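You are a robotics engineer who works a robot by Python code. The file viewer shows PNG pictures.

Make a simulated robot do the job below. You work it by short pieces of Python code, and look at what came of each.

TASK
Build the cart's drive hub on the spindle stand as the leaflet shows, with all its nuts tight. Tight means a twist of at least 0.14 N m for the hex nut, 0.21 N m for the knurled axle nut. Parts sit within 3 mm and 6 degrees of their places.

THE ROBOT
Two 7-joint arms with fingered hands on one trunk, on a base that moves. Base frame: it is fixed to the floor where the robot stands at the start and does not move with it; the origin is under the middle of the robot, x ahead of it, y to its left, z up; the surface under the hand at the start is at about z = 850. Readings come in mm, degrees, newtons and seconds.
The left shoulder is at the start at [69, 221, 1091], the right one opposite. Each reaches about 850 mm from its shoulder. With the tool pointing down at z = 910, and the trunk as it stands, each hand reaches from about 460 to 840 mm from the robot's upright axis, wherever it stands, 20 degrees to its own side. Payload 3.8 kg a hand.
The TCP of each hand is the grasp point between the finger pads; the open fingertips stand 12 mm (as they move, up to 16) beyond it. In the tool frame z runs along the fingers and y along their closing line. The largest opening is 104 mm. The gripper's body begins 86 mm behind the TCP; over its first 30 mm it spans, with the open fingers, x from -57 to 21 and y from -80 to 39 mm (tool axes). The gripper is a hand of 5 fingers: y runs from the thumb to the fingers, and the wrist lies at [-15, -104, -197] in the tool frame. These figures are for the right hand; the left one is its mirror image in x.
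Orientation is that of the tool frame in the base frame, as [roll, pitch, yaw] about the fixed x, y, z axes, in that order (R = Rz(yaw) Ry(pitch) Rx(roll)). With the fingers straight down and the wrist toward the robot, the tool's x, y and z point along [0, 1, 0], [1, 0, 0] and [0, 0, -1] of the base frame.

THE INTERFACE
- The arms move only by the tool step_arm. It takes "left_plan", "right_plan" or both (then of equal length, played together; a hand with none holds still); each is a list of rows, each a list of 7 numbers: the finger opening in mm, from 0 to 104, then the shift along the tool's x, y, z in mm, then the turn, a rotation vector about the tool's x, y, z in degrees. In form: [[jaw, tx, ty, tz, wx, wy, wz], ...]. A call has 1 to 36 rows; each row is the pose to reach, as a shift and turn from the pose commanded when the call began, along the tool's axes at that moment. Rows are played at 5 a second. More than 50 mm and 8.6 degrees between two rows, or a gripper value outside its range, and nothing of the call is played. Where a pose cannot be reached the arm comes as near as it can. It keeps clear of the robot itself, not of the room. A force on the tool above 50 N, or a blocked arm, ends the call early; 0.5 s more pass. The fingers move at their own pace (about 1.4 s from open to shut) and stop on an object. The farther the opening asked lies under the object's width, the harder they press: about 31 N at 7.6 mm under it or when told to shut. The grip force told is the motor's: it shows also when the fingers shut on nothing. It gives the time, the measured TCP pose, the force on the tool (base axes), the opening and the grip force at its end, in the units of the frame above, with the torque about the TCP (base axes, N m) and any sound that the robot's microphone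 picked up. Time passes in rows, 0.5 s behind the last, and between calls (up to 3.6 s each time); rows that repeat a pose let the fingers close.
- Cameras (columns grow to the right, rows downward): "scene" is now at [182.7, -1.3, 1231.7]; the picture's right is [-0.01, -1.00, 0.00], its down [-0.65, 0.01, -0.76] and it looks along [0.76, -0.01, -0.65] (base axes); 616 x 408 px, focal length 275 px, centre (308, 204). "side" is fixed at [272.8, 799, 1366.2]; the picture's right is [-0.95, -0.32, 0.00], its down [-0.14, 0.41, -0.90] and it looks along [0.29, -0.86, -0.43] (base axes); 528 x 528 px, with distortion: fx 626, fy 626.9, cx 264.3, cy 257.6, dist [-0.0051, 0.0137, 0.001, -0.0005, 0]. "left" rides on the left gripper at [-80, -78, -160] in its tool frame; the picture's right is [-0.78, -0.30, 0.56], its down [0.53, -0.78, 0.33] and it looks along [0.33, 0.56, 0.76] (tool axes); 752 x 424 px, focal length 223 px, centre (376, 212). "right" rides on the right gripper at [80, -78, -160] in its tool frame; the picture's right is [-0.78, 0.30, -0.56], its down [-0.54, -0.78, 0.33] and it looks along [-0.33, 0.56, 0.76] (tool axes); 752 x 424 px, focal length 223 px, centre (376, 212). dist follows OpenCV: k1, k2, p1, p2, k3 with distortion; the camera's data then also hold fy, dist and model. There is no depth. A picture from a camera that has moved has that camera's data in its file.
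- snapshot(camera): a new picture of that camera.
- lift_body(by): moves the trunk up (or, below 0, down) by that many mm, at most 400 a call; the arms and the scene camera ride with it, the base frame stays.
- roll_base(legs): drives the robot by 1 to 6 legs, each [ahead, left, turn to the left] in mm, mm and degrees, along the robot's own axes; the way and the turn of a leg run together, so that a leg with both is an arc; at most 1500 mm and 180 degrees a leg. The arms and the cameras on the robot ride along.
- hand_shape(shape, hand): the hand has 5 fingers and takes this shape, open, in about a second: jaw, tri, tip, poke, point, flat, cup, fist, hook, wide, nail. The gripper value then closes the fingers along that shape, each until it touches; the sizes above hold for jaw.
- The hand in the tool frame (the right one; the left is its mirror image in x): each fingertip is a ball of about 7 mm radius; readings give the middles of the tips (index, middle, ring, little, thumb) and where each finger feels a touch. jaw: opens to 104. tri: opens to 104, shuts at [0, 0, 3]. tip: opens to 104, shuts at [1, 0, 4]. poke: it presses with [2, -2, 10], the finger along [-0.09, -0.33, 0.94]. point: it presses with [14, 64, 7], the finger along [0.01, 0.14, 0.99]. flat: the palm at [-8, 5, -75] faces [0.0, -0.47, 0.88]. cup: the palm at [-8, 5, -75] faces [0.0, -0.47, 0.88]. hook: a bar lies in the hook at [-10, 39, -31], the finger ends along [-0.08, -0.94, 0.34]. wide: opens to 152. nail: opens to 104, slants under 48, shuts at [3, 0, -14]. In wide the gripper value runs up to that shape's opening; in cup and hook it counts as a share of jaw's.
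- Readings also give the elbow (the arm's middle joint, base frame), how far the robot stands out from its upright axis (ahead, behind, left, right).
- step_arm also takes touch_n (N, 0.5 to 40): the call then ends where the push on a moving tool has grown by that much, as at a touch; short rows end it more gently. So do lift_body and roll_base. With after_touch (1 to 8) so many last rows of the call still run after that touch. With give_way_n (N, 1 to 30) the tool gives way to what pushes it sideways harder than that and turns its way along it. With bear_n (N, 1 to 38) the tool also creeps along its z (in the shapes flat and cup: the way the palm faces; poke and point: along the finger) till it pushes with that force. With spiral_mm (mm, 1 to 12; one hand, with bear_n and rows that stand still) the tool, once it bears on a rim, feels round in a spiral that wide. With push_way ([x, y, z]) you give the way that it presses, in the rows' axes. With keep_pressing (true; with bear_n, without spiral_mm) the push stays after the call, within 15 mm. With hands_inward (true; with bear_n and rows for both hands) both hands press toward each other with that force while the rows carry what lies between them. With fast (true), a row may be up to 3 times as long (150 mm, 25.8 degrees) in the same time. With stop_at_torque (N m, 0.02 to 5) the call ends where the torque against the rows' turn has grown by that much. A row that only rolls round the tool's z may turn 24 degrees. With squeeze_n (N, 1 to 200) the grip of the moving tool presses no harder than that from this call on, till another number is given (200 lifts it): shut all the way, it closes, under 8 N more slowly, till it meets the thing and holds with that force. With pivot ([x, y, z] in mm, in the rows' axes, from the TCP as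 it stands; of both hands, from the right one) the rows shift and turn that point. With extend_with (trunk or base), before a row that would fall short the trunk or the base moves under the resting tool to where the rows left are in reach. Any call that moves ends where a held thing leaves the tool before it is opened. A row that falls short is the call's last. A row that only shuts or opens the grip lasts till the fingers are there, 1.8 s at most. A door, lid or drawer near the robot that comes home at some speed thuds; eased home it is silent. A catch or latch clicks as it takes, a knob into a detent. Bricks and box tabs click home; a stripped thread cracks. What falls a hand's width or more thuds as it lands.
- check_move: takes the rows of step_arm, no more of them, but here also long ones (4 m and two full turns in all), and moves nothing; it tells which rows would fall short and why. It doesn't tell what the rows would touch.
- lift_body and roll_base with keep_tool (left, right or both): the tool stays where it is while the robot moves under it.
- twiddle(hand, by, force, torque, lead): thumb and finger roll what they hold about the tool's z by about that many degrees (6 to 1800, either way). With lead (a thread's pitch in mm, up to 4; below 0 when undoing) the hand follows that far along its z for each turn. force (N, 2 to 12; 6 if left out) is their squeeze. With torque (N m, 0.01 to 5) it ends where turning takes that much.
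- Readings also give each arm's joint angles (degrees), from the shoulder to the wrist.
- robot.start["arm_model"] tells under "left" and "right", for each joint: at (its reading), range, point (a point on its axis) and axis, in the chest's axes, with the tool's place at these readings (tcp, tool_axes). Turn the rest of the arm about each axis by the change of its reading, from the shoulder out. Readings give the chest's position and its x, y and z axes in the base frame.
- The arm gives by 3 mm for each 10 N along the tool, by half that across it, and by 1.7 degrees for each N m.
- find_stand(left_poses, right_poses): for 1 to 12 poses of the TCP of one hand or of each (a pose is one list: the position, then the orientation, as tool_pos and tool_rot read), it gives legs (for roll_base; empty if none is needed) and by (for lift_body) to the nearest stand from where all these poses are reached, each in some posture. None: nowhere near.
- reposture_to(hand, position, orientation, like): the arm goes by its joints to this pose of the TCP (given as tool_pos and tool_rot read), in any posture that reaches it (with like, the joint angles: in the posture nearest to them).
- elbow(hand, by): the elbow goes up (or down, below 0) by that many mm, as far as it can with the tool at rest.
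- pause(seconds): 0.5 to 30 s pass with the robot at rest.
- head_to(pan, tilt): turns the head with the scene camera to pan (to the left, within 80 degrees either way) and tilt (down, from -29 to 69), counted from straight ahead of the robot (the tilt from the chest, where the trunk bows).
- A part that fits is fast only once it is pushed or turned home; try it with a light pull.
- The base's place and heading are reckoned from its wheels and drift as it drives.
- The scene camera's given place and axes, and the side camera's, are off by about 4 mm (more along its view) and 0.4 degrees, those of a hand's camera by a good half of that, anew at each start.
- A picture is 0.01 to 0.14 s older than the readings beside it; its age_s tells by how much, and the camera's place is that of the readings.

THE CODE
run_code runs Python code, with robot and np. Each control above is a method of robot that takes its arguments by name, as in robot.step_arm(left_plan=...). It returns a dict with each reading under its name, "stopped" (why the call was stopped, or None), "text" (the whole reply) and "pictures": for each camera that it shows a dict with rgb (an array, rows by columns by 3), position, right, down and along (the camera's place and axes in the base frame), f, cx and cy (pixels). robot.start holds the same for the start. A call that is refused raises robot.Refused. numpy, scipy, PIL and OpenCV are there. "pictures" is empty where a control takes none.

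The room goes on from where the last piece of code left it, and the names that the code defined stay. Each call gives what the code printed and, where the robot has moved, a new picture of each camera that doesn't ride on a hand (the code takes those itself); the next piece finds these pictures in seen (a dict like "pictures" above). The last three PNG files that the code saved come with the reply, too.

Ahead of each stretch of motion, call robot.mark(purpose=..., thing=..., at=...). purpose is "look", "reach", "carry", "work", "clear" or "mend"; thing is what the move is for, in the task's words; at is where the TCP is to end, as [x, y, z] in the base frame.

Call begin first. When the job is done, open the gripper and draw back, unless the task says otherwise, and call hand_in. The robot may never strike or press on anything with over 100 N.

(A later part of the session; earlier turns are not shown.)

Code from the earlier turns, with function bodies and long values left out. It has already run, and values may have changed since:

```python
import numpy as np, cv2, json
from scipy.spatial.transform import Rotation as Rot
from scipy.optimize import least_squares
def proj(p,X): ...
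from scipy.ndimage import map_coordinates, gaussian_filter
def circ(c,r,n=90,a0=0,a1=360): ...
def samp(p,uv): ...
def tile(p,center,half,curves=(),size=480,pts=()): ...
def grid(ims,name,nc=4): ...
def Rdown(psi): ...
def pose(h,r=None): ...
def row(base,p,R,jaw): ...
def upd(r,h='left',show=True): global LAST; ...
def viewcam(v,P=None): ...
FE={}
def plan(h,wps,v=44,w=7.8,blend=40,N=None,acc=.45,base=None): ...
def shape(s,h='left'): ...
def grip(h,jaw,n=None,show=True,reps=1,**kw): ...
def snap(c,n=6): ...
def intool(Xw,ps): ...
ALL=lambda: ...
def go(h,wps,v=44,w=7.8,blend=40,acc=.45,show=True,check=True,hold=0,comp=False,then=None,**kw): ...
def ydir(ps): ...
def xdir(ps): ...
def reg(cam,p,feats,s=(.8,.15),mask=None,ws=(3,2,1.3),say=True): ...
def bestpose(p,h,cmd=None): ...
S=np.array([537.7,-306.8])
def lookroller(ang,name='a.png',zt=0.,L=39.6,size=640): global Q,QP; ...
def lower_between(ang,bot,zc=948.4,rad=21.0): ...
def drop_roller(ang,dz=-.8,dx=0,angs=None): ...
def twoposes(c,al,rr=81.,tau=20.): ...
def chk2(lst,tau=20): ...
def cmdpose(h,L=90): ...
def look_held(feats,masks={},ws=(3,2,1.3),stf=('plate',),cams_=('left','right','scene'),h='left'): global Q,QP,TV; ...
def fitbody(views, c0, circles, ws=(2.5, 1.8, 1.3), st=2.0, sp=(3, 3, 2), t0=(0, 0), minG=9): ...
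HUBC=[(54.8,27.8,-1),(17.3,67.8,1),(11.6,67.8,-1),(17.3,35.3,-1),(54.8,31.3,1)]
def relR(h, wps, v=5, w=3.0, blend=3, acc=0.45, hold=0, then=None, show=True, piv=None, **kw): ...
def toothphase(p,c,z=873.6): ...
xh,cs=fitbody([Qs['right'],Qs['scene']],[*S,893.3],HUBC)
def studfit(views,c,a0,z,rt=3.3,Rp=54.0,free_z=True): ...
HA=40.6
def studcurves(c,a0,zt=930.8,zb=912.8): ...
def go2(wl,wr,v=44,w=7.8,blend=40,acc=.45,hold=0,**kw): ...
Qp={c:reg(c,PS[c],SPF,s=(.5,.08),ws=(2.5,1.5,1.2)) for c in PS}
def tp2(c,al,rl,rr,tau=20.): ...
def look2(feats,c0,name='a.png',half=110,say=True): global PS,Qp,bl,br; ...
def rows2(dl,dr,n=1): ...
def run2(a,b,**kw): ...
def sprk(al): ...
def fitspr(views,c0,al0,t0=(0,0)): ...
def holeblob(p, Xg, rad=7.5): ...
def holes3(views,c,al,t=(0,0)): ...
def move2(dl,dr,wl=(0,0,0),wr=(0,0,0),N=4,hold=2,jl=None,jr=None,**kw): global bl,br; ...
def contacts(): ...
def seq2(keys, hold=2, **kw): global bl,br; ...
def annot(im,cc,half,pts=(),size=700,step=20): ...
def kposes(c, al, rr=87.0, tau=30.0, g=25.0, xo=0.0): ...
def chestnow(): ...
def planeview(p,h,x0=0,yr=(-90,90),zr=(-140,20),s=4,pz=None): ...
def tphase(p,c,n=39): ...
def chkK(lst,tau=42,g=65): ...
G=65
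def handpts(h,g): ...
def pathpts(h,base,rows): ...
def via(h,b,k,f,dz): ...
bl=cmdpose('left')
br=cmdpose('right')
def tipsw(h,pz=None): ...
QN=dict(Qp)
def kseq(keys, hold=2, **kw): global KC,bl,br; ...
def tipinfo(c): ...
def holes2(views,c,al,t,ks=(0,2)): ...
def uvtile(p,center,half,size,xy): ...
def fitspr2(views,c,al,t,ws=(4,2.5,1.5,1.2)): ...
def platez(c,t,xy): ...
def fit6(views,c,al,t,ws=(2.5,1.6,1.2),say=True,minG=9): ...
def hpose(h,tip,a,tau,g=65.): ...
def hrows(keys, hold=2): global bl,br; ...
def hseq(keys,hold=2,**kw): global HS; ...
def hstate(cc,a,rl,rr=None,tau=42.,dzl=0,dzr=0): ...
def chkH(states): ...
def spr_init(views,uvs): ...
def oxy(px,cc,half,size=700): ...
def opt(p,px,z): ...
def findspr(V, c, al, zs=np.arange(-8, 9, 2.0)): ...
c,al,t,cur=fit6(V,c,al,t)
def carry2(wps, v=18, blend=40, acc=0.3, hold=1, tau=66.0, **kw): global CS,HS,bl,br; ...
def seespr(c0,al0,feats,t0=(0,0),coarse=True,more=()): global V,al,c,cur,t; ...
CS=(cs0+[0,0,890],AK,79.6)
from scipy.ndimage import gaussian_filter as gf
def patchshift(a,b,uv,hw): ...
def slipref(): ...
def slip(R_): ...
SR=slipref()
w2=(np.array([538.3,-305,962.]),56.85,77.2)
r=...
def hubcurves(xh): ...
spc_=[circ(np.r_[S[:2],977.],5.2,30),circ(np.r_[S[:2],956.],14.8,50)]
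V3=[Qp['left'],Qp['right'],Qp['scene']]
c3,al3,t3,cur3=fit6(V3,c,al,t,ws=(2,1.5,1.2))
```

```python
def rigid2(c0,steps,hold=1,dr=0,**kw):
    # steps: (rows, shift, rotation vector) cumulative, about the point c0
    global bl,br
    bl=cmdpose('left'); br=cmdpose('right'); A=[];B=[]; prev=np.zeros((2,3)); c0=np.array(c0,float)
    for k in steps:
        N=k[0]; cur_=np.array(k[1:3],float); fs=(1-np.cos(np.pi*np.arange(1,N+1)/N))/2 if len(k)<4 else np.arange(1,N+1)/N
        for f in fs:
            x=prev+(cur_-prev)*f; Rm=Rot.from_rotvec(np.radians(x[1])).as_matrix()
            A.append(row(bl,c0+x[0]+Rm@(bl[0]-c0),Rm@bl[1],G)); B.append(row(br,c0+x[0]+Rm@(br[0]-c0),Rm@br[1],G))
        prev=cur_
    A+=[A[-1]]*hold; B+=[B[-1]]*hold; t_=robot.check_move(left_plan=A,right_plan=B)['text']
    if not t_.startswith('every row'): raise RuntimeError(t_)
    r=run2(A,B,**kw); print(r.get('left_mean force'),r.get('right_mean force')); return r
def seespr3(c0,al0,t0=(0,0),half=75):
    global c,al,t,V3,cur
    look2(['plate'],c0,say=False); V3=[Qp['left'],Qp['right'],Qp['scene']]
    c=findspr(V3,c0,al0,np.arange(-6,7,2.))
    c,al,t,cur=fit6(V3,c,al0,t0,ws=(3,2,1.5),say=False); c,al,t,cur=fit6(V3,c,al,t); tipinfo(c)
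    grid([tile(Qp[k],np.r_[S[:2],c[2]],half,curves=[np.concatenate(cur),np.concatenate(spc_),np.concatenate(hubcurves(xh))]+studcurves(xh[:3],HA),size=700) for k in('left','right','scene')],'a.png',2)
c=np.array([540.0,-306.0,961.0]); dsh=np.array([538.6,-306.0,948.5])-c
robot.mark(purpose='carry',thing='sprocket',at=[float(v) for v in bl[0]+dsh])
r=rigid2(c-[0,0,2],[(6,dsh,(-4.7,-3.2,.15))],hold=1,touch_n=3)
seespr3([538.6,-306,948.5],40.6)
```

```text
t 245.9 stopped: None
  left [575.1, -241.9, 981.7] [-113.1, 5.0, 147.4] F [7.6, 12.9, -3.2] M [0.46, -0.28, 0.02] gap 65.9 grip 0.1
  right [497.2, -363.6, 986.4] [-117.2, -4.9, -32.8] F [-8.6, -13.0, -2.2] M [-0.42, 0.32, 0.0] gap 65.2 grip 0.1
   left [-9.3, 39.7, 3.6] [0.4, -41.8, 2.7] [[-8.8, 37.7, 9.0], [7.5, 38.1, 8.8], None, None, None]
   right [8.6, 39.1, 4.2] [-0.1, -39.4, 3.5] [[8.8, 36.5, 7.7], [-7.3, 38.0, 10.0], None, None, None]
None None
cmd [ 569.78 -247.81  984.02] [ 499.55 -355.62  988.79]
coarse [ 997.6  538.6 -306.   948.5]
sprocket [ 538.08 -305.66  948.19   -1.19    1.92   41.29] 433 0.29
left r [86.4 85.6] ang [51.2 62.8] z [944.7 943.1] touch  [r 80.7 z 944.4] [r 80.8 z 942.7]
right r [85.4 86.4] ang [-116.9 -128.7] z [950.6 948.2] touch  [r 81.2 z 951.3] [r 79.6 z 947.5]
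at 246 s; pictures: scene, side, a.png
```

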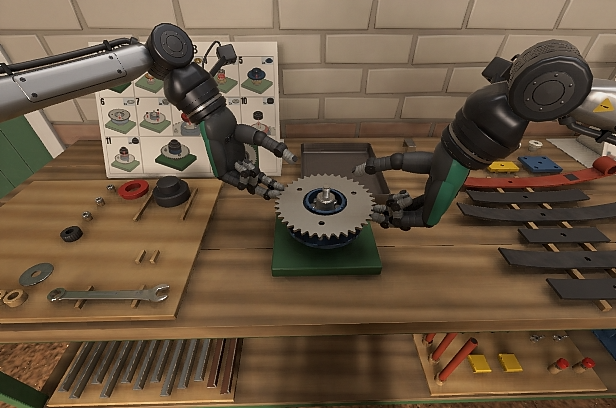

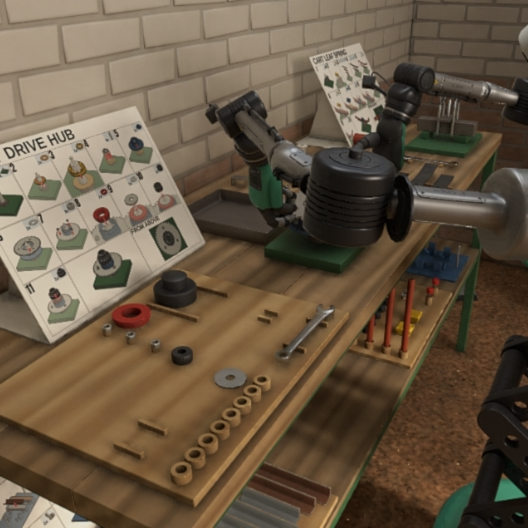

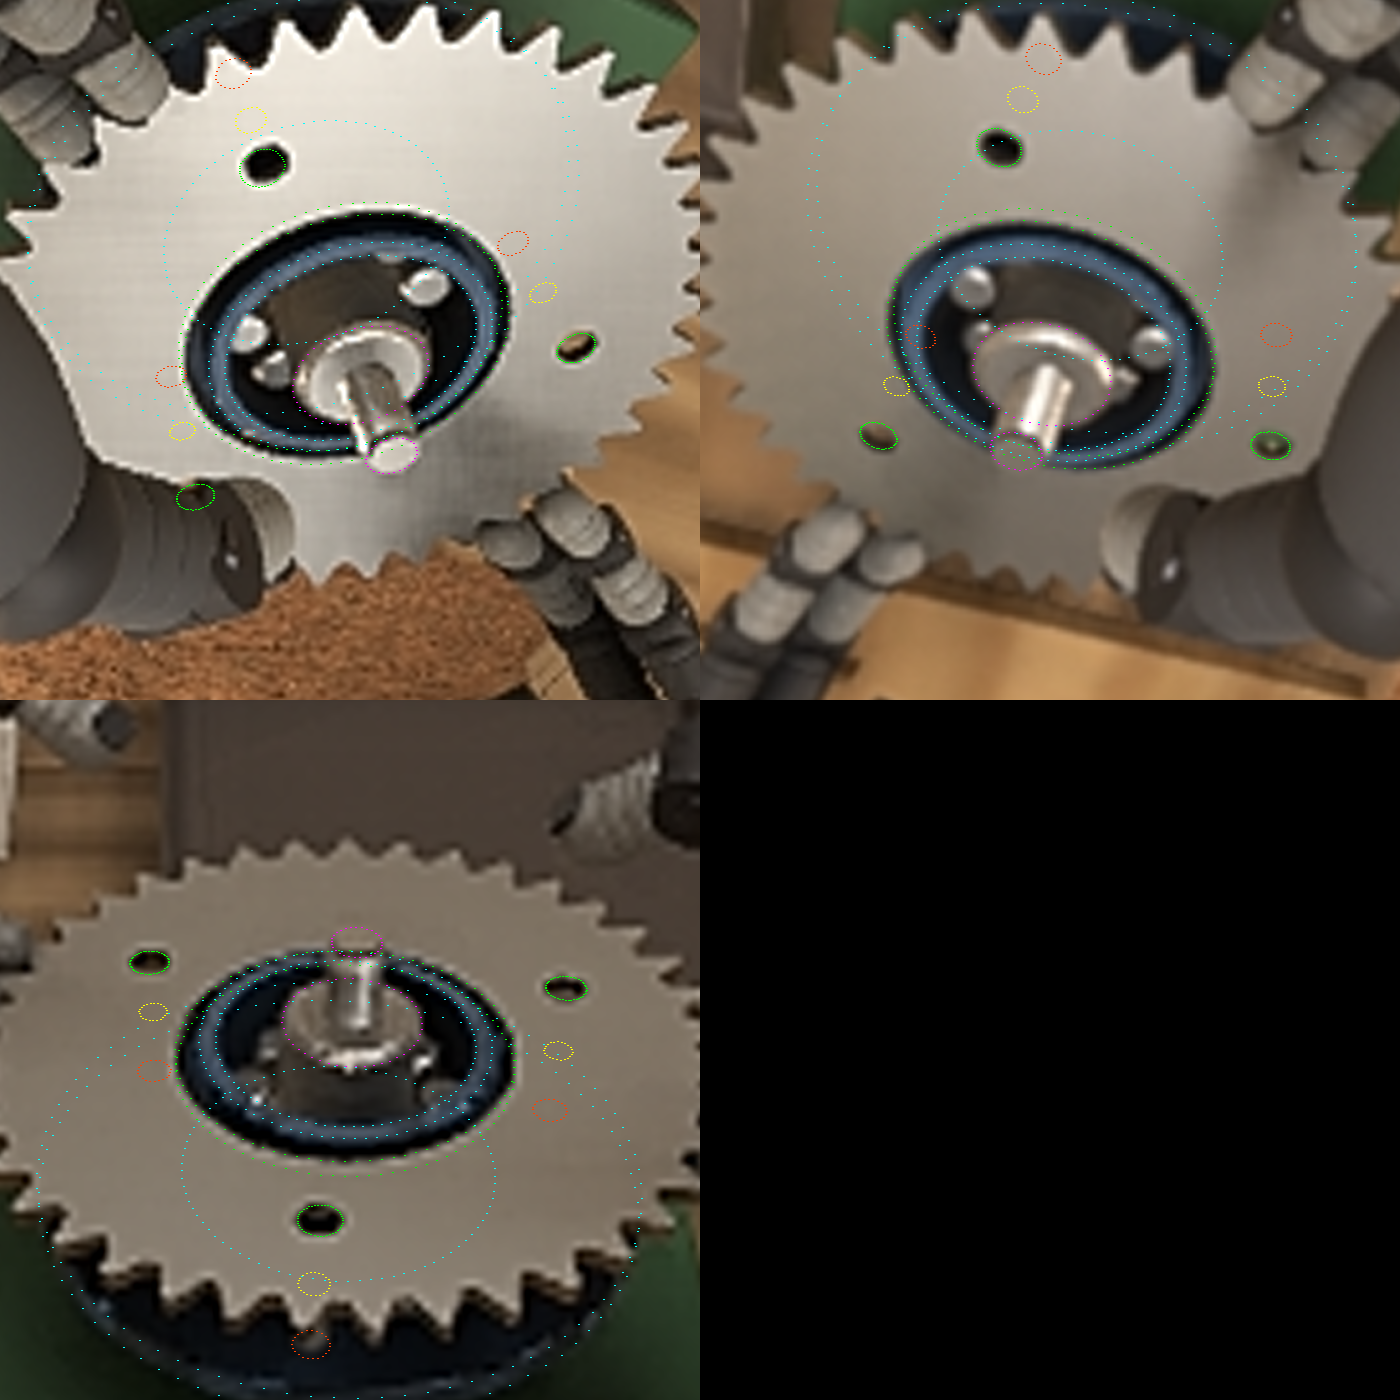

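```python
d0=np.array([538.55,-305.95,0])-[c[0],c[1],0]; w0=(1.0,-2.1,HA-al)
robot.mark(purpose='carry',thing='sprocket',at=[float(v) for v in bl[0]+[0,0,-33]])
r=rigid2(c-[0,0,2],[(3,d0+[0,0,-1.5],w0),(6,d0+[0,0,-16],w0,'lin'),(6,d0+[0,0,-35],w0,'lin')],hold=1,touch_n=3)
zz=pose('left')[0][2]-981.7+948.2; print('expected top',zz)
seespr3([538.6,-306,zz],40.6)
```

```text
t 249.7 stopped: stopped in row 16 (right hand): the force on the tool changed by as much as was asked; the commanded pose now lies on the row's line, as far along as the tool got
  left [574.3, -242.4, 953.6] [-115.3, 6.3, 146.2] F [1.4, 1.1, -2.0] M [0.05, -0.03, -0.04] gap 64.4 grip 0.0
  right [496.2, -363.2, 949.8] [-115.8, -6.4, -34.0] F [-0.8, -1.6, -0.8] M [-0.04, -0.01, -0.01] gap 62.3 grip 0.0
  >> stopped in row 16 (right hand): the force on the tool changed by as much as was asked; the commanded pose now lies on the row's line, as far along as the tool got
   left [-9.0, 37.6, 4.0] [0.4, -41.8, 2.7] [[-9.5, 35.5, 9.5], [6.4, 35.6, 10.0], None, None, None]
   right [7.8, 37.0, 3.7] [-0.1, -39.4, 3.5] [[8.2, 34.8, 8.0], [-6.7, 34.5, 10.3], None, None, None]
None None
expected top 920.1
cmd [ 574.24 -242.66  952.86] [ 495.44 -361.83  951.83]
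coarse [ 323.8  540.6 -306.   918.1]
sprocket [ 538.43 -305.37  918.21    0.47    0.79   40.07] 369 0.37
left r [85.1 84.9] ang [51.  63.1] z [919.1 917.4] touch  [r 79.3 z 918.7] [r 78.8 z 916.7]
right r [84.8 84.3] ang [-117.9 -129.4] z [916.  914.7] touch  [r 80.1 z 916.1] [r 77.5 z 913.7]
at 250 s; pictures: scene, side, a.png
```

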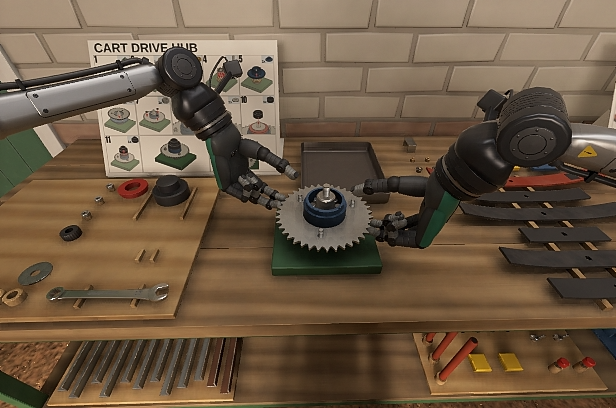

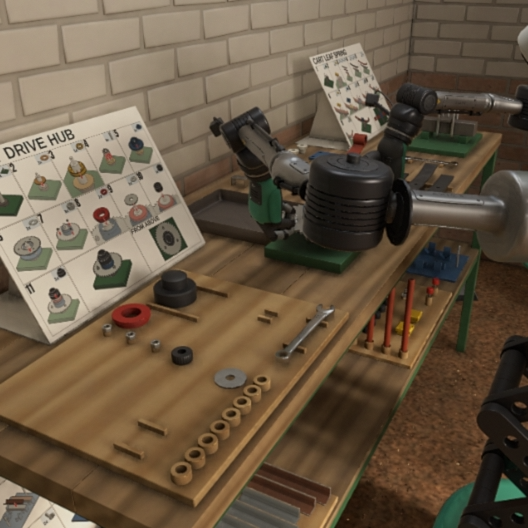

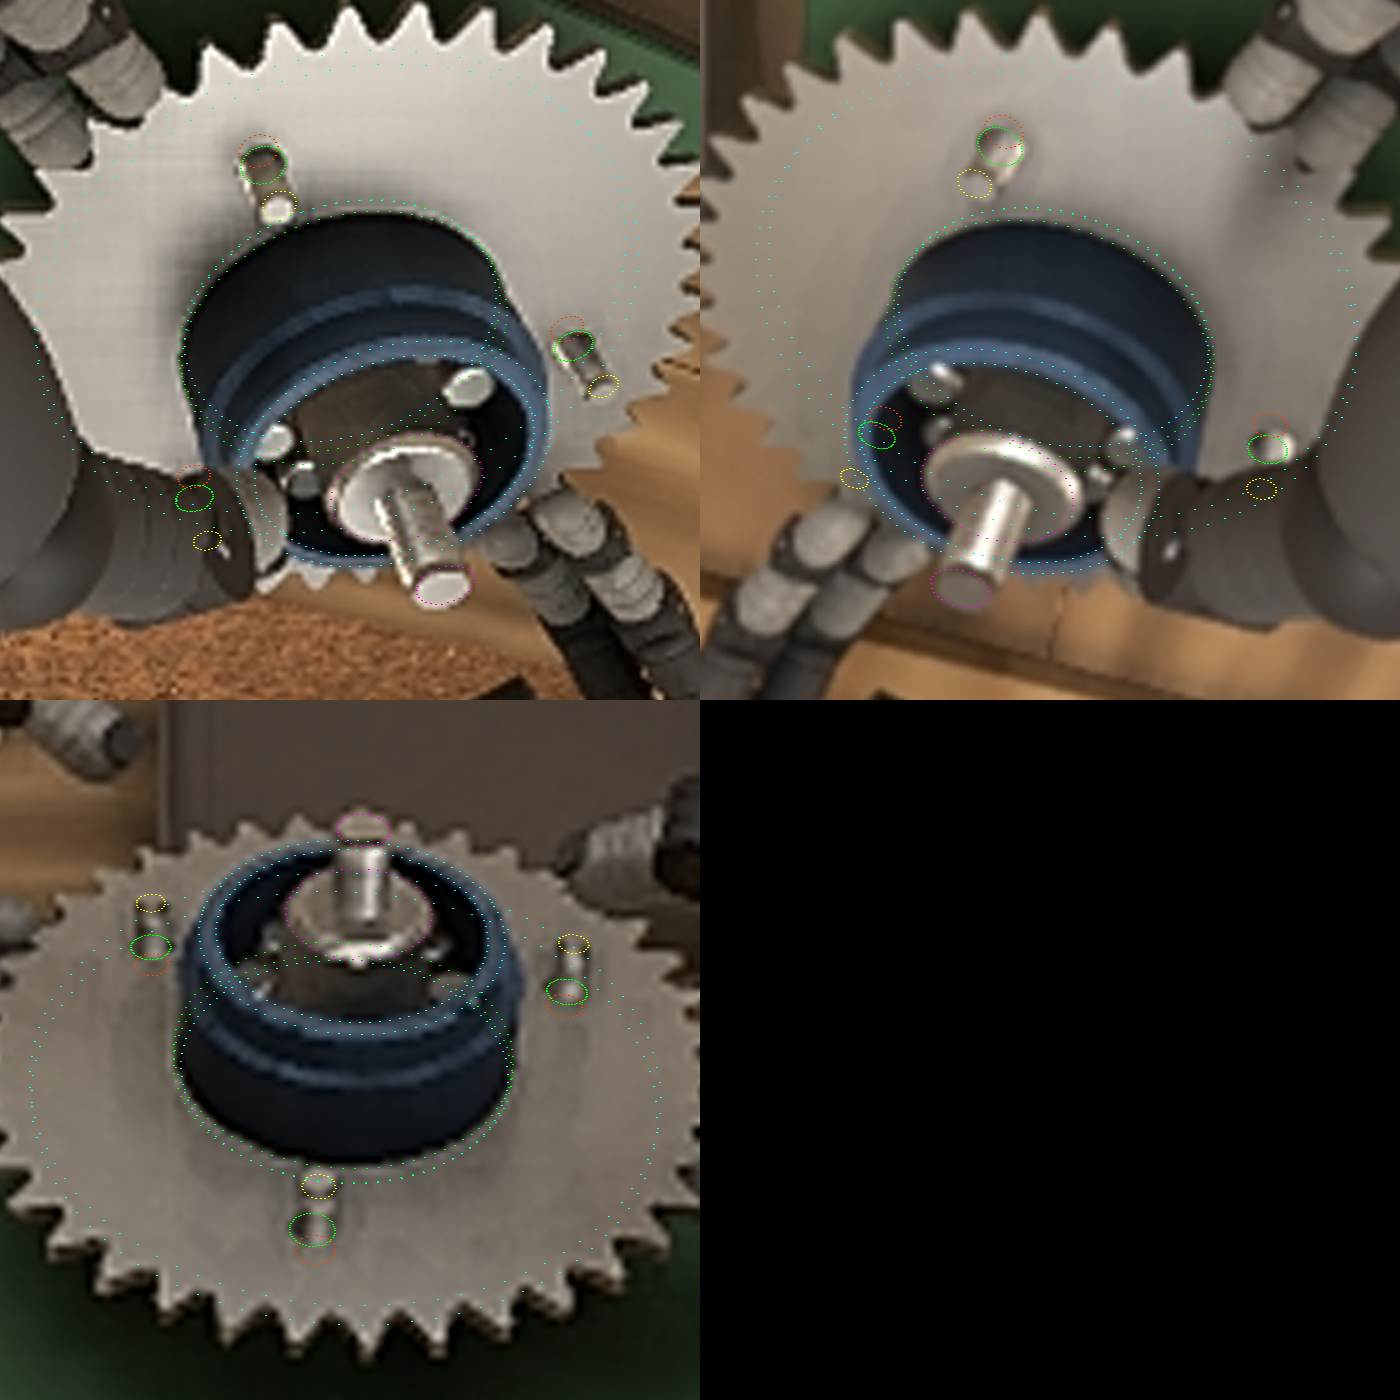

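```python
def hexpts(cn,ph,af=13.,n=8):
    R_=af/np.sqrt(3); cs=[np.array(cn)+R_*ydir(ph+60*k) for k in range(7)]
    return np.concatenate([np.linspace(cs[k],cs[k+1],n,endpoint=False) for k in range(6)])
NU={1:np.array([757.5,121,875.5]),2:np.array([713.5,128.5,875.5]),3:np.array([669,135.5,875.5])}
ims=[]
for k in (1,2,3):
    for cam in ('left','right'):
        ims.append(tile(QN[cam],NU[k]-[0,0,5],18,curves=[hexpts(NU[k],-9),circ(NU[k],4,30),hexpts(np.r_[NU[k][:2],862.3],-9)],size=450))
grid(ims,'a.png',3)
bl=cmdpose('left'); br=cmdpose('right')
for k,ps_ in ((3,81),(2,81),(2,21),(2,-39),(1,21),(1,-39),(1,-99)):
    print(k,ps_,robot.check_move(left_plan=[row(bl,[620,-100,1000],Rdown(50),60),row(bl,NU[k]+[0,0,40],Rdown(ps_),60),row(bl,NU[k],Rdown(ps_),60)])['text'].split('\nleft finger')[0])
for a,ps_ in ((160.6,80),(160.6,70),(160.6,30),(40.6,-30),(40.6,-80),(110.6,40),(-9.4,-80),(-9.4,-130)):
    p_=np.r_[xh[:2],926]+54*ydir(a)
    print(a,ps_,robot.check_move(left_plan=[row(bl,[620,-100,1000],Rdown(20),60),row(bl,p_+[0,0,60],Rdown(ps_),60),row(bl,p_,Rdown(ps_),60)],right_plan=[row(br,*hpose('right',[440,-535,960],-123,60),65)]*3)['text'].split('\nleft finger')[0])
```

```text
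3 81 every row is in reach
2 81 every row is in reach
2 21 every row is in reach
2 -39 every row is in reach
1 21 every row is in reach
1 -39 every row is in reach
1 -99 left hand would fall short: row 2, 3 (row 2: the arm is stretched; short by 51.0 mm and 29.0 degrees; no clear posture reaches the last pose from here; it does with the base 100.0 mm ahead and 0.0 to the left and the trunk moved by -150.0; with extend_with the robot looks for a place from which the rows are in reach)
160.6 80 every row is in reach
160.6 70 every row is in reach
160.6 30 every row is in reach
40.6 -30 every row is in reach
40.6 -80 every row is in reach
110.6 40 every row is in reach
-9.4 -80 every row is in reach
-9.4 -130 left hand would fall short: row 2, 3 (row 2: joint 3, 5, 7 at its end (1 is at the shoulder); short by 92.0 mm and 94.0 degrees; another posture of the arm reaches the last pose; with extend_with the robot looks for a place from which the rows are in reach)
at 250 s; pictures: scene, side, a.png
```

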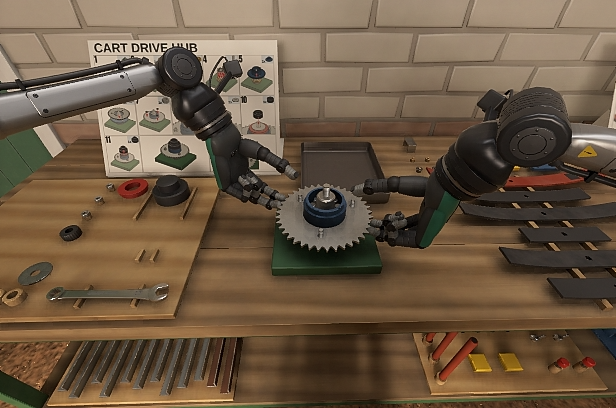

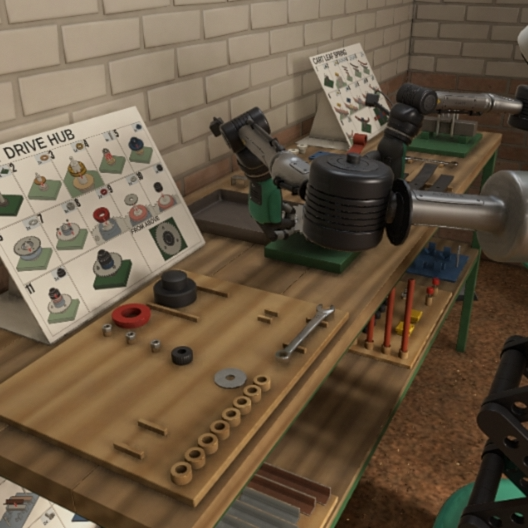

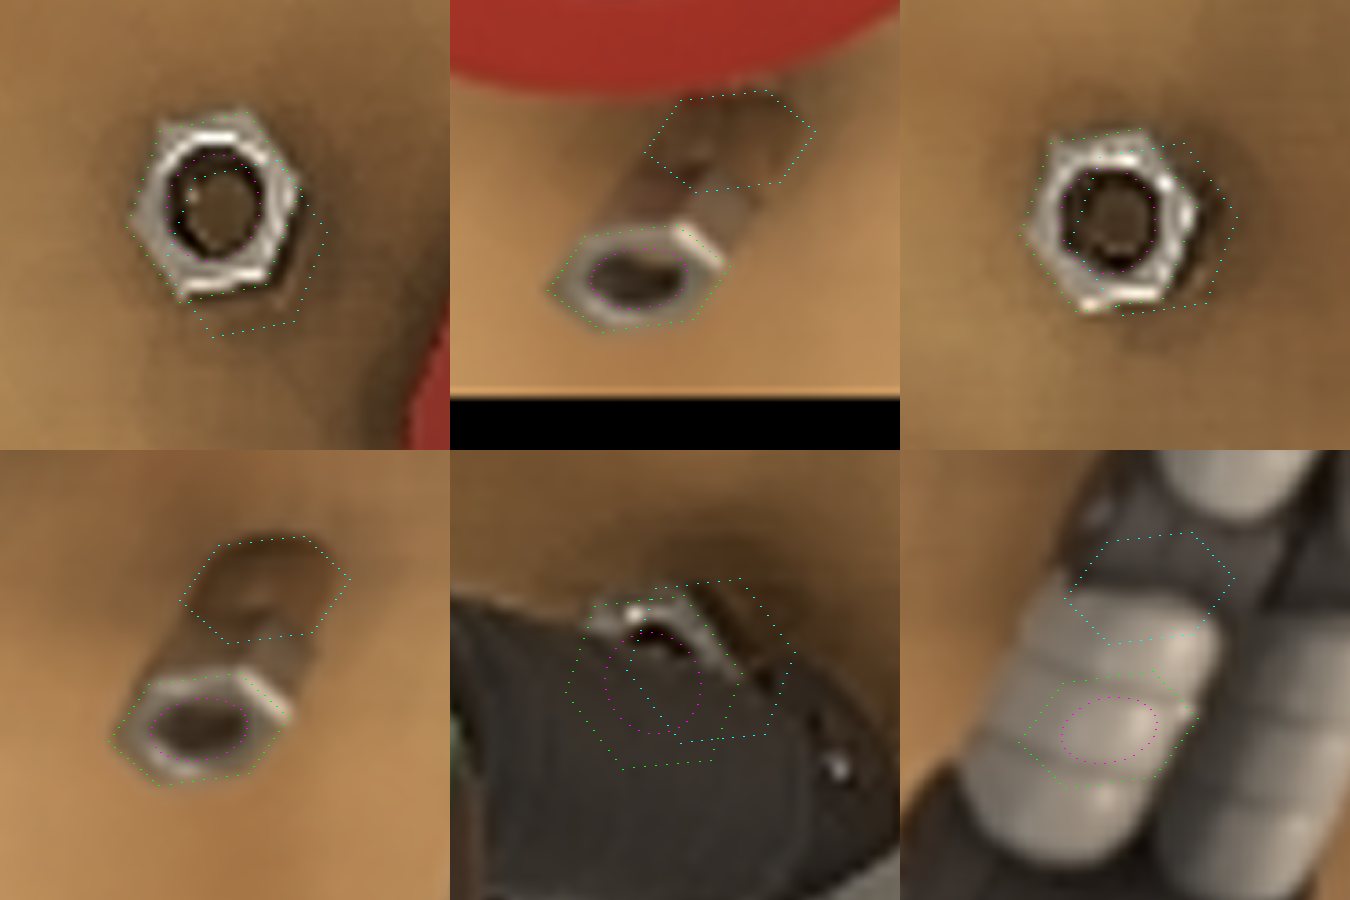

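```python
bl=cmdpose('left'); br=cmdpose('right'); uo=ydir(57)
pre=NU[3]+[0,0,42]
RP_=hpose('right',[440,-535,960],-123,60)
WL=[(bl[0]+22*uo,bl[1],65,10),(np.array([620,-120,975.]),Rdown(62)@Rot.from_euler('x',40,degrees=True).as_matrix(),80,60),(pre+[-8,-40,25],Rdown(80),100,30),(pre,Rdown(81),104)]
WR=[(br[0]-22*uo,br[1],65,10),(*RP_,65)]
robot.mark(purpose='reach',thing='hex nut',at=[float(v) for v in pre])
N=len(plan('left',WL,40,7.8,30,base=bl)); a=plan('left',WL,40,7.8,30,N,base=bl)
print(N,np.round(pathpts('left',bl,a)[:,:3].reshape(N,-1)))
r=go2(WL,WR,v=40,blend=30)
shape('tip','left')
```

```text
14 [[ 597. -232.  917.  582. -222.  915.  564. -250.  989.]
 [ 608. -210.  918.  593. -200.  917.  574. -232.  991.]
 [ 619. -177.  924.  603. -167.  923.  582. -210.  996.]
 [ 629. -143.  931.  614. -134.  930.  590. -187.  999.]
 [ 639. -108.  936.  623. -100.  935.  597. -164. 1000.]
 [ 647.  -71.  938.  631.  -63.  939.  605. -137.  997.]
 [ 655.  -30.  939.  638.  -23.  939.  613. -107.  990.]
 [ 661.   10.  938.  644.   17.  938.  620.  -77.  980.]
 [ 667.   51.  937.  650.   56.  938.  628.  -45.  969.]
 [ 672.   90.  937.  655.   95.  938.  637.  -13.  958.]
 [ 677.  129.  938.  660.  132.  938.  646.   19.  946.]
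 [ 682.  163.  931.  664.  166.  931.  653.   49.  931.]
 [ 686.  185.  918.  668.  188.  918.  658.   69.  919.]
 [ 687.  192.  914.  669.  195.  914.  659.   75.  914.]]
t 253.6 stopped: None
  left [667.5, 138.2, 917.9] [179.8, -0.3, 170.8] F [-0.4, 0.1, 0.1] M [-0.04, 0.0, 0.01] gap 103.5 grip 0.0
  right [449.5, -519.9, 996.3] [-119.8, -0.3, -32.9] F [-0.5, 0.0, -0.2] M [0.01, -0.03, 0.0] gap 65.0 grip 0.1
t 254.5 stopped: None
  left [667.5, 138.2, 918.0] [179.7, -0.3, 170.7] F [-0.1, 0.5, 0.3] M [0.01, 0.03, -0.01] gap 99.8 grip 0.1
[[-0.4, 53.6, 3.7], [9.9, -3.5, -42.9], [24.9, -6.8, -55.2], [36.2, -7.9, -61.6], [0.2, -59.0, 1.4]]
at 255 s; pictures: scene, side
```

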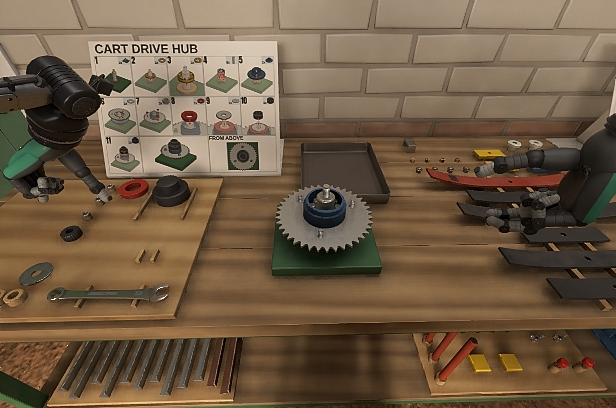

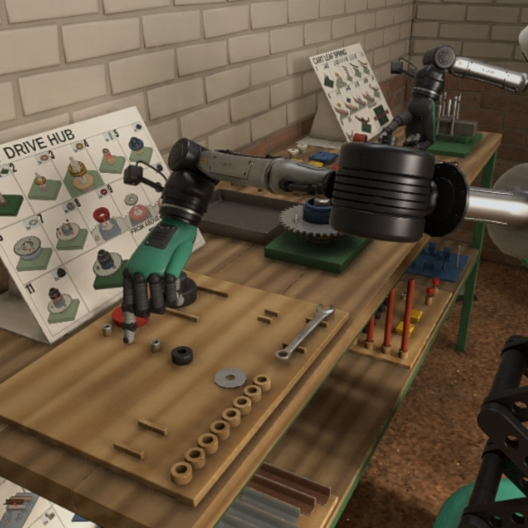

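```python
bL=cmdpose('left')
PL=bestpose(snap('left'),'left',bL); ql=reg('left',PL,['cp_t','rd_o','rd_i'],s=(.5,.08),ws=(2.5,1.5,1.2))
qr=reg('right',bestpose(snap('right'),'right',cmdpose('right')),['plate'],s=(.7,.1),ws=(2.5,1.5,1.2)); qs=reg('scene',snap('scene'),['plate'],s=(.5,.08),ws=(2.5,1.5,1.2))
c,al,t,cur=fit6([qr,qs],[538.6,-305.9,917],40.3,(0,0))
QR0,QS0=qr,qs
grid([tile(ql,NU[k]-[0,0,5],18,curves=[hexpts(NU[k],-9),circ(NU[k],4,30),hexpts(np.r_[NU[k][:2],862.3],-9)],size=450) for k in (3,2,1)],'b.png',3)
grid([tile(q,np.r_[S[:2],925],90,curves=[np.concatenate(cur),np.concatenate(spc_),np.concatenate(hubcurves(xh))]+studcurves(xh[:3],HA,zb=916.8),size=720) for q in(qr,qs)],'a.png',2)
```

```text
 reg left [ 0.48  1.08  0.72 -0.09 -0.    0.04] 149 0.37 [667.67 136.86 916.8 ]
 reg right [-0.57  0.44 -0.43 -0.09 -0.09  0.02] 47 0.18 [ 450.   -519.9   996.95]
 reg scene [-0.01 -0.06  0.19  0.01  0.    0.02] 67 0.33 
sprocket [ 538.28 -305.17  918.63   -0.32    1.31   40.93] 196 0.32
at 255 s; pictures: scene, side, b.png, a.png
```

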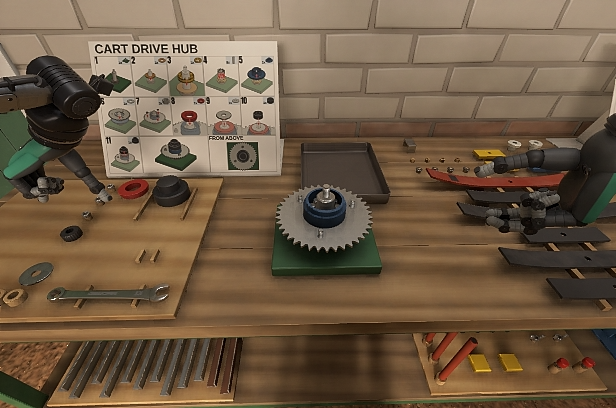

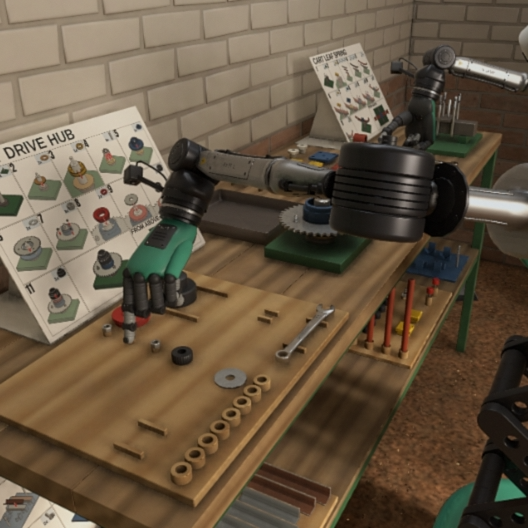

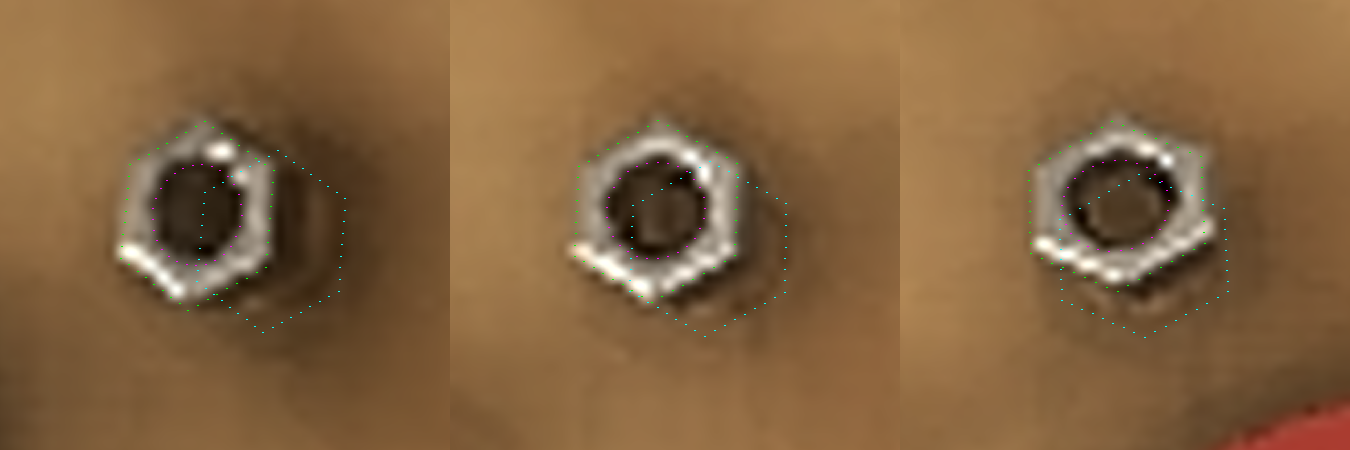

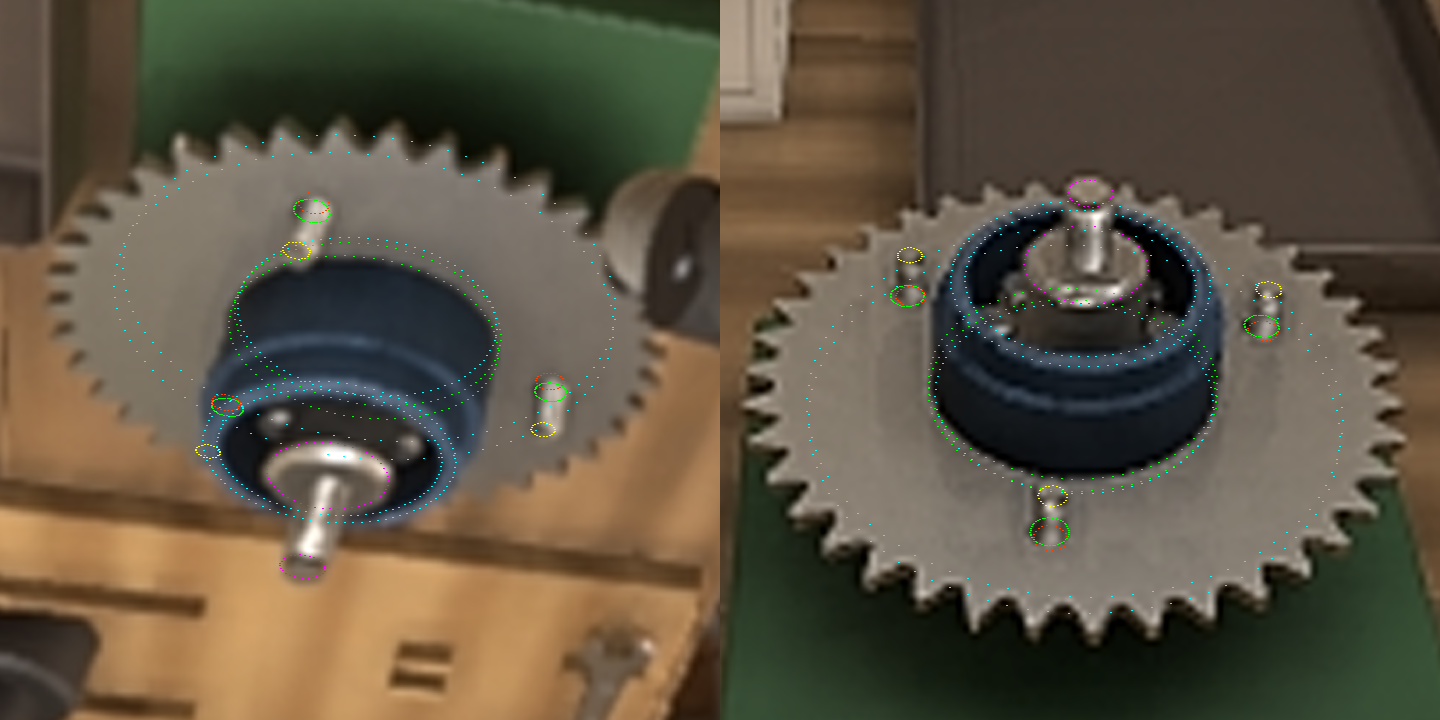

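```python
# tooth profile from the earlier picture of the level sprocket
pq=QN['left']; c_=np.array([579.95,25.4,873.0])
aa=np.linspace(-4.615,4.615,37); rr=np.arange(70,88,.1); prof=[]
for k in range(-9,1):
    A_=np.radians(aa+.1+k*360/39); W=np.stack([c_[0]+rr[None]*np.cos(A_)[:,None],c_[1]+rr[None]*np.sin(A_)[:,None],np.full((37,len(rr)),c_[2])],-1)
    g=samp(pq,proj(pq,W))[...,2]; prof.append(g/g[:,:15].mean())
g=np.mean(prof,0); lo=g[:,-12:].mean(); TP=np.array([rr[np.argmax(gi<(1+lo)/2)] for gi in g]); TP=(TP+TP[::-1])/2; print(np.round(TP,1))
def outline(x,dz=0):
    a=np.concatenate([aa[:-1]+k*360/39 for k in range(39)])+x[5]; r_=np.tile(TP[:-1],39)
    return np.stack([r_*np.cos(np.radians(a)),r_*np.sin(np.radians(a)),np.full(len(a),dz)],1)@Rot.from_rotvec(np.radians([x[3],x[4],0])).as_matrix().T+x[:3]
def fitteeth(views,x,ws=(1.5,1.2,1.),th=4.):
    x=np.array(x,float); x0=x.copy()
    for w in ws:
        obs=[]
        for p in views:
            X=outline(x); tg=np.roll(X,-1,0)-np.roll(X,1,0); no=np.stack([tg[:,1],-tg[:,0]],1); away=((X-p['position'])[:,:2]*no).sum(1)/np.linalg.norm(no,axis=1)/np.linalg.norm((X-p['position'])[:,:2],axis=1)
            I=np.where(away>.25)[0]; u_=proj(p,X)[I]; t2=(proj(p,X+.01*tg)[I]-u_); n=np.stack([t2[:,1],-t2[:,0]],1); n/=np.linalg.norm(n,axis=1)[:,None]
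            ts=np.arange(-w,w+.01,.1); Sx=u_[:,None]+ts[None,:,None]*n[:,None]
            g=np.linalg.norm(samp(p,Sx+.6*n[:,None])-samp(p,Sx-.6*n[:,None]),axis=-1); k=g.argmax(1); ok=(k>0)&(k<len(ts)-1)&(g.max(1)>15)
            obs.append((p,I[ok],Sx[np.arange(len(I)),k][ok],n[ok]))
        def rs(x):
            X=outline(x); return np.concatenate([((proj(p,X[I])-e)*n).sum(1) for p,I,e,n in obs]+[(x-x0)/np.array([.5,.5,3,3,3,3])*.4])
        s=least_squares(rs,x,loss='cauchy',f_scale=.35); x=s.x
    print('teeth',x,len(s.fun),round(float(np.median(abs(s.fun))),2)); return x
x0_=[538.6,-305.9,917.5,0,0,40.5-27.7]
xt=fitteeth([qr,qs],x0_); fitteeth([qr],x0_); fitteeth([qs],x0_)
fitteeth([Qp['left'],Qp['right'],Qp['scene']],x0_)
fitteeth([QN['left'],QN['right']],[580,25.4,873,0,0,.1])
sv=viewcam(dict(name='x',cam='side',p=snap('side'),old=True))
grid([tile(q,np.r_[S[:2],920],90,curves=[outline(xt)[::2]],size=720) for q in(qr,qs)],'a.png',2)
```

```text
[75.8 75.9 76.  76.2 76.4 76.6 77.  77.7 78.2 78.9 79.7 80.4 81.2 81.8 82.7 83.3 83.6 83.7 83.8 83.7 83.6 83.3 82.7 81.8 81.2 80.4 79.7 78.9 78.2 77.7 77.
 76.6 76.4 76.2 76.  75.9 75.8]
teeth [ 538.29 -305.23  918.76    0.16    0.04   12.96] 1025 0.23
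teeth [ 538.24 -304.99  919.     -0.1    -0.05   13.08] 429 0.26
teeth [ 540.74 -306.13  916.74    0.15    0.31   12.76] 634 0.19
teeth [ 538.16 -305.34  917.98    0.     -0.11   12.69] 1415 0.22
teeth [579.71  25.3  872.86  -0.16   0.     0.26] 1176 0.2
at 255 s; pictures: a.png
```

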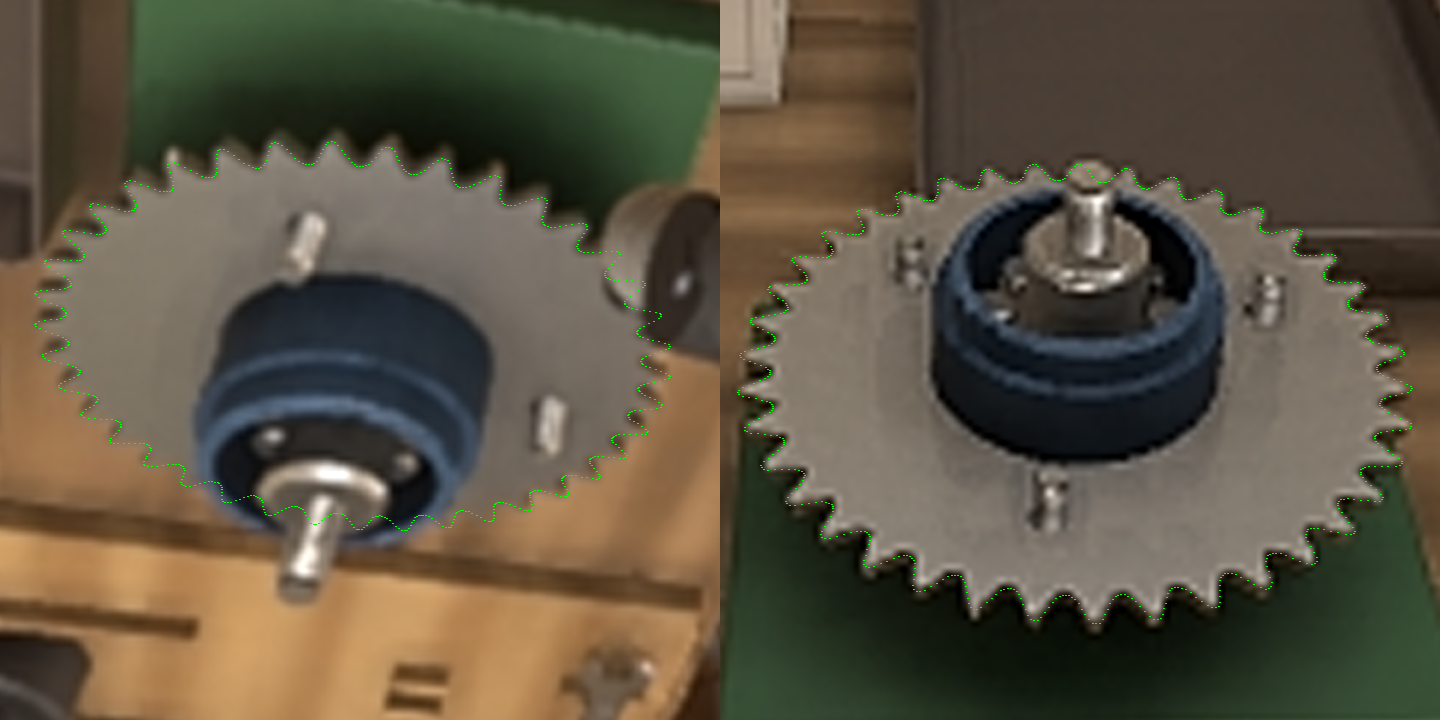

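```python
ZP=918.0
def pick_nut(k,ps_):
    g_=NU[k]+0.5*xdir(ps_); g_[2]=875.2
    robot.mark(purpose='reach',thing='hex nut',at=[float(v) for v in g_])
    go('left',[(g_+[0,0,20],ps_,40),(g_+[0,0,8],ps_,26),(g_,ps_,24)],v=7,blend=4,hold=1,touch_n=4)
    r=grip('left',0,10); return r
print(xdir(81),Rdown(81)[:,0])
r=pick_nut(3,81)
bL=cmdpose('left'); ql=reg('left',bestpose(snap('left'),'left',bL),['cp_t','rd_o','rd_i'],s=(.5,.08),ws=(2.5,1.5,1.2))
print(intool if False else '', ql['tool'][1].T@(NU[3]-ql['tool'][0]))
grid([tile(ql,NU[3]-[0,0,5],22,curves=[hexpts(NU[3],-9),circ(NU[3],4,30),hexpts(np.r_[NU[3][:2],862.3],-9)],size=600),tile(ql,NU[3]-[0,0,5],22,size=600)],'a.png',2)
```

```text
[-0.99  0.16  0.  ] [-0.99  0.16  0.  ]
  meas-cmd [-1.64  2.64  0.27]
t 257.3 stopped: None
  left [667.3, 134.4, 876.2] [179.8, 0.2, 170.8] F [1.0, -1.0, -0.4] M [-0.01, -0.01, 0.01] gap 21.6 grip 0.0
t 258.8 stopped: None
  left [667.3, 134.5, 876.2] [179.8, 0.2, 170.8] F [0.2, -0.6, 0.2] M [0.01, -0.05, 0.0] gap 8.9 grip 10.2
  tips [[-1.2, 11.9, 4.1], [7.9, -4.3, -52.5], [25.1, -7.1, -60.6], [36.3, -7.7, -67.6], [0.0, -10.2, 2.5]] ['left_touch: [[-1.0, 8.4, 4.3], -, -, -, [0.4, -4.9, 2.7]]']
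 reg left [ 0.06  1.03  0.1  -0.06 -0.    0.04] 145 0.44 [667.62 134.31 874.59]
 [-1.18  1.4  -0.9 ]
at 259 s; pictures: scene, side, a.png
```

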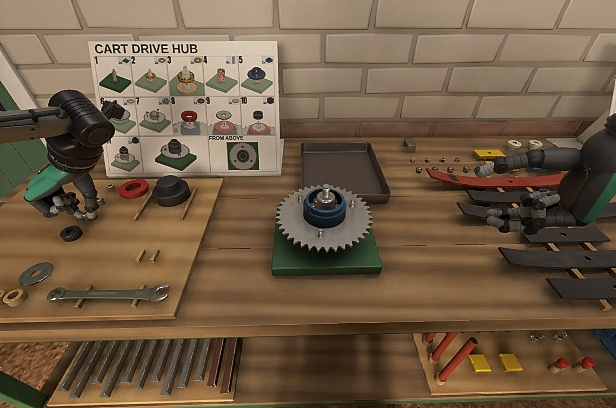

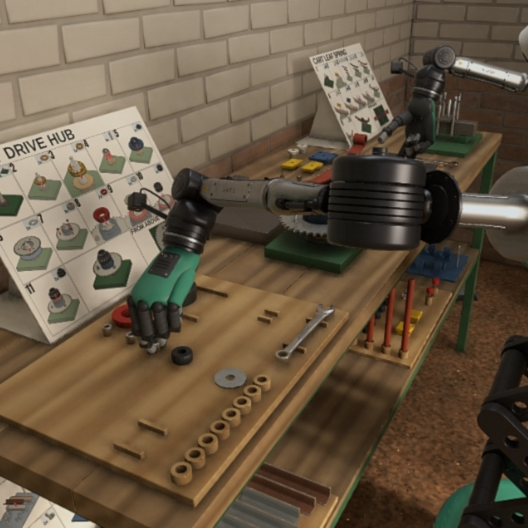

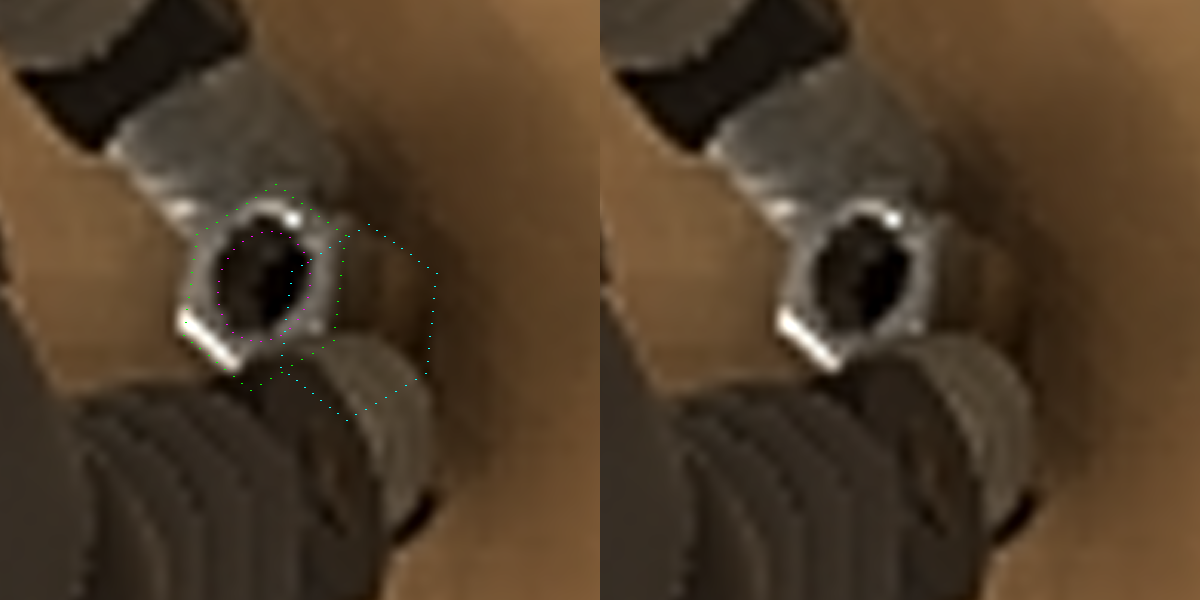

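```python
HC=np.array([538.35,-305.6]); HA=40.5
def studp(a,z=931.): return np.r_[HC+54.05*ydir(a)[:2],z]
NT=np.array([-1.2,2.0,-.4])   # nut top centre in the tool frame
def over(a,ps_,zb,nt=None):
    nt=NT if nt is None else nt; p_=studp(a)-Rdown(ps_)@np.r_[nt[:2],0]; p_[2]=zb+13+nt[2]; return p_
def seenut(a,half=26,ph=None):
    global ql,qr,qs,bL
    bL=cmdpose('left'); print('cmd',bL[0],'read',pose('left')[0])
    ql=reg('left',bestpose(snap('left'),'left',bL),['plate'],s=(.5,.08),ws=(2.5,1.5,1.2))
    qr=reg('right',bestpose(snap('right'),'right',cmdpose('right')),['plate'],s=(.7,.1),ws=(2.5,1.5,1.2),say=False); qs=reg('scene',snap('scene'),['plate'],s=(.5,.08),ws=(2.5,1.5,1.2),say=False)
    shownut(a,half,ph)
def shownut(a,half=26,ph=None):
    P_,R_=ql['tool']; top=P_+R_@NT; ps_=np.degrees(np.arctan2(R_[1,1],R_[0,1])); ph=ps_+30 if ph is None else ph
    cv_=[np.r_[hexpts(top,ph),circ(top,4,24)],hexpts(top-[0,0,13],ph),np.r_[circ(studp(a),3.2,24),circ(studp(a,ZP),4.45,30)]]
    print('nut top',top,'stud',studp(a))
    ce=(top+studp(a,ZP))/2
    grid([tile(q,ce,half,curves=cv_,size=480) for q in(ql,qr,qs)]+[tile(q,ce,half,size=480) for q in(ql,qr,qs)],'a.png',3)
a1_=HA+120; tgt=over(a1_,80,943)
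robot.mark(purpose='carry',thing='hex nut',at=[float(v) for v in tgt])
b0=cmdpose('left')
r=go('left',[(b0[0]+[0,0,45],81,0,25),(tgt+[20,90,25],80,0,40),(tgt+[0,0,14],80,0,10),(tgt,80,0)],v=40,hold=1)
seenut(a1_,30)
```

```text
meas-cmd [-1.26 -1.05  1.28]
t 262.4 stopped: None
  left [488.2, -289.4, 955.8] [179.9, -0.1, 170.3] F [-0.4, -0.2, 0.3] M [-0.03, -0.02, 0.0] gap 8.9 grip 10.1
cmd [ 485.95 -289.47  955.63] read [ 488.2 -289.4  955.8]
 reg left [ 0.27 -0.3  -0.08  0.    0.03 -0.04] 43 0.15 [ 487.77 -288.73  955.71]
nut top [ 489.29 -286.96  956.11] stud [ 487.4  -287.56  931.  ]
at 262 s; pictures: scene, side, a.png
```

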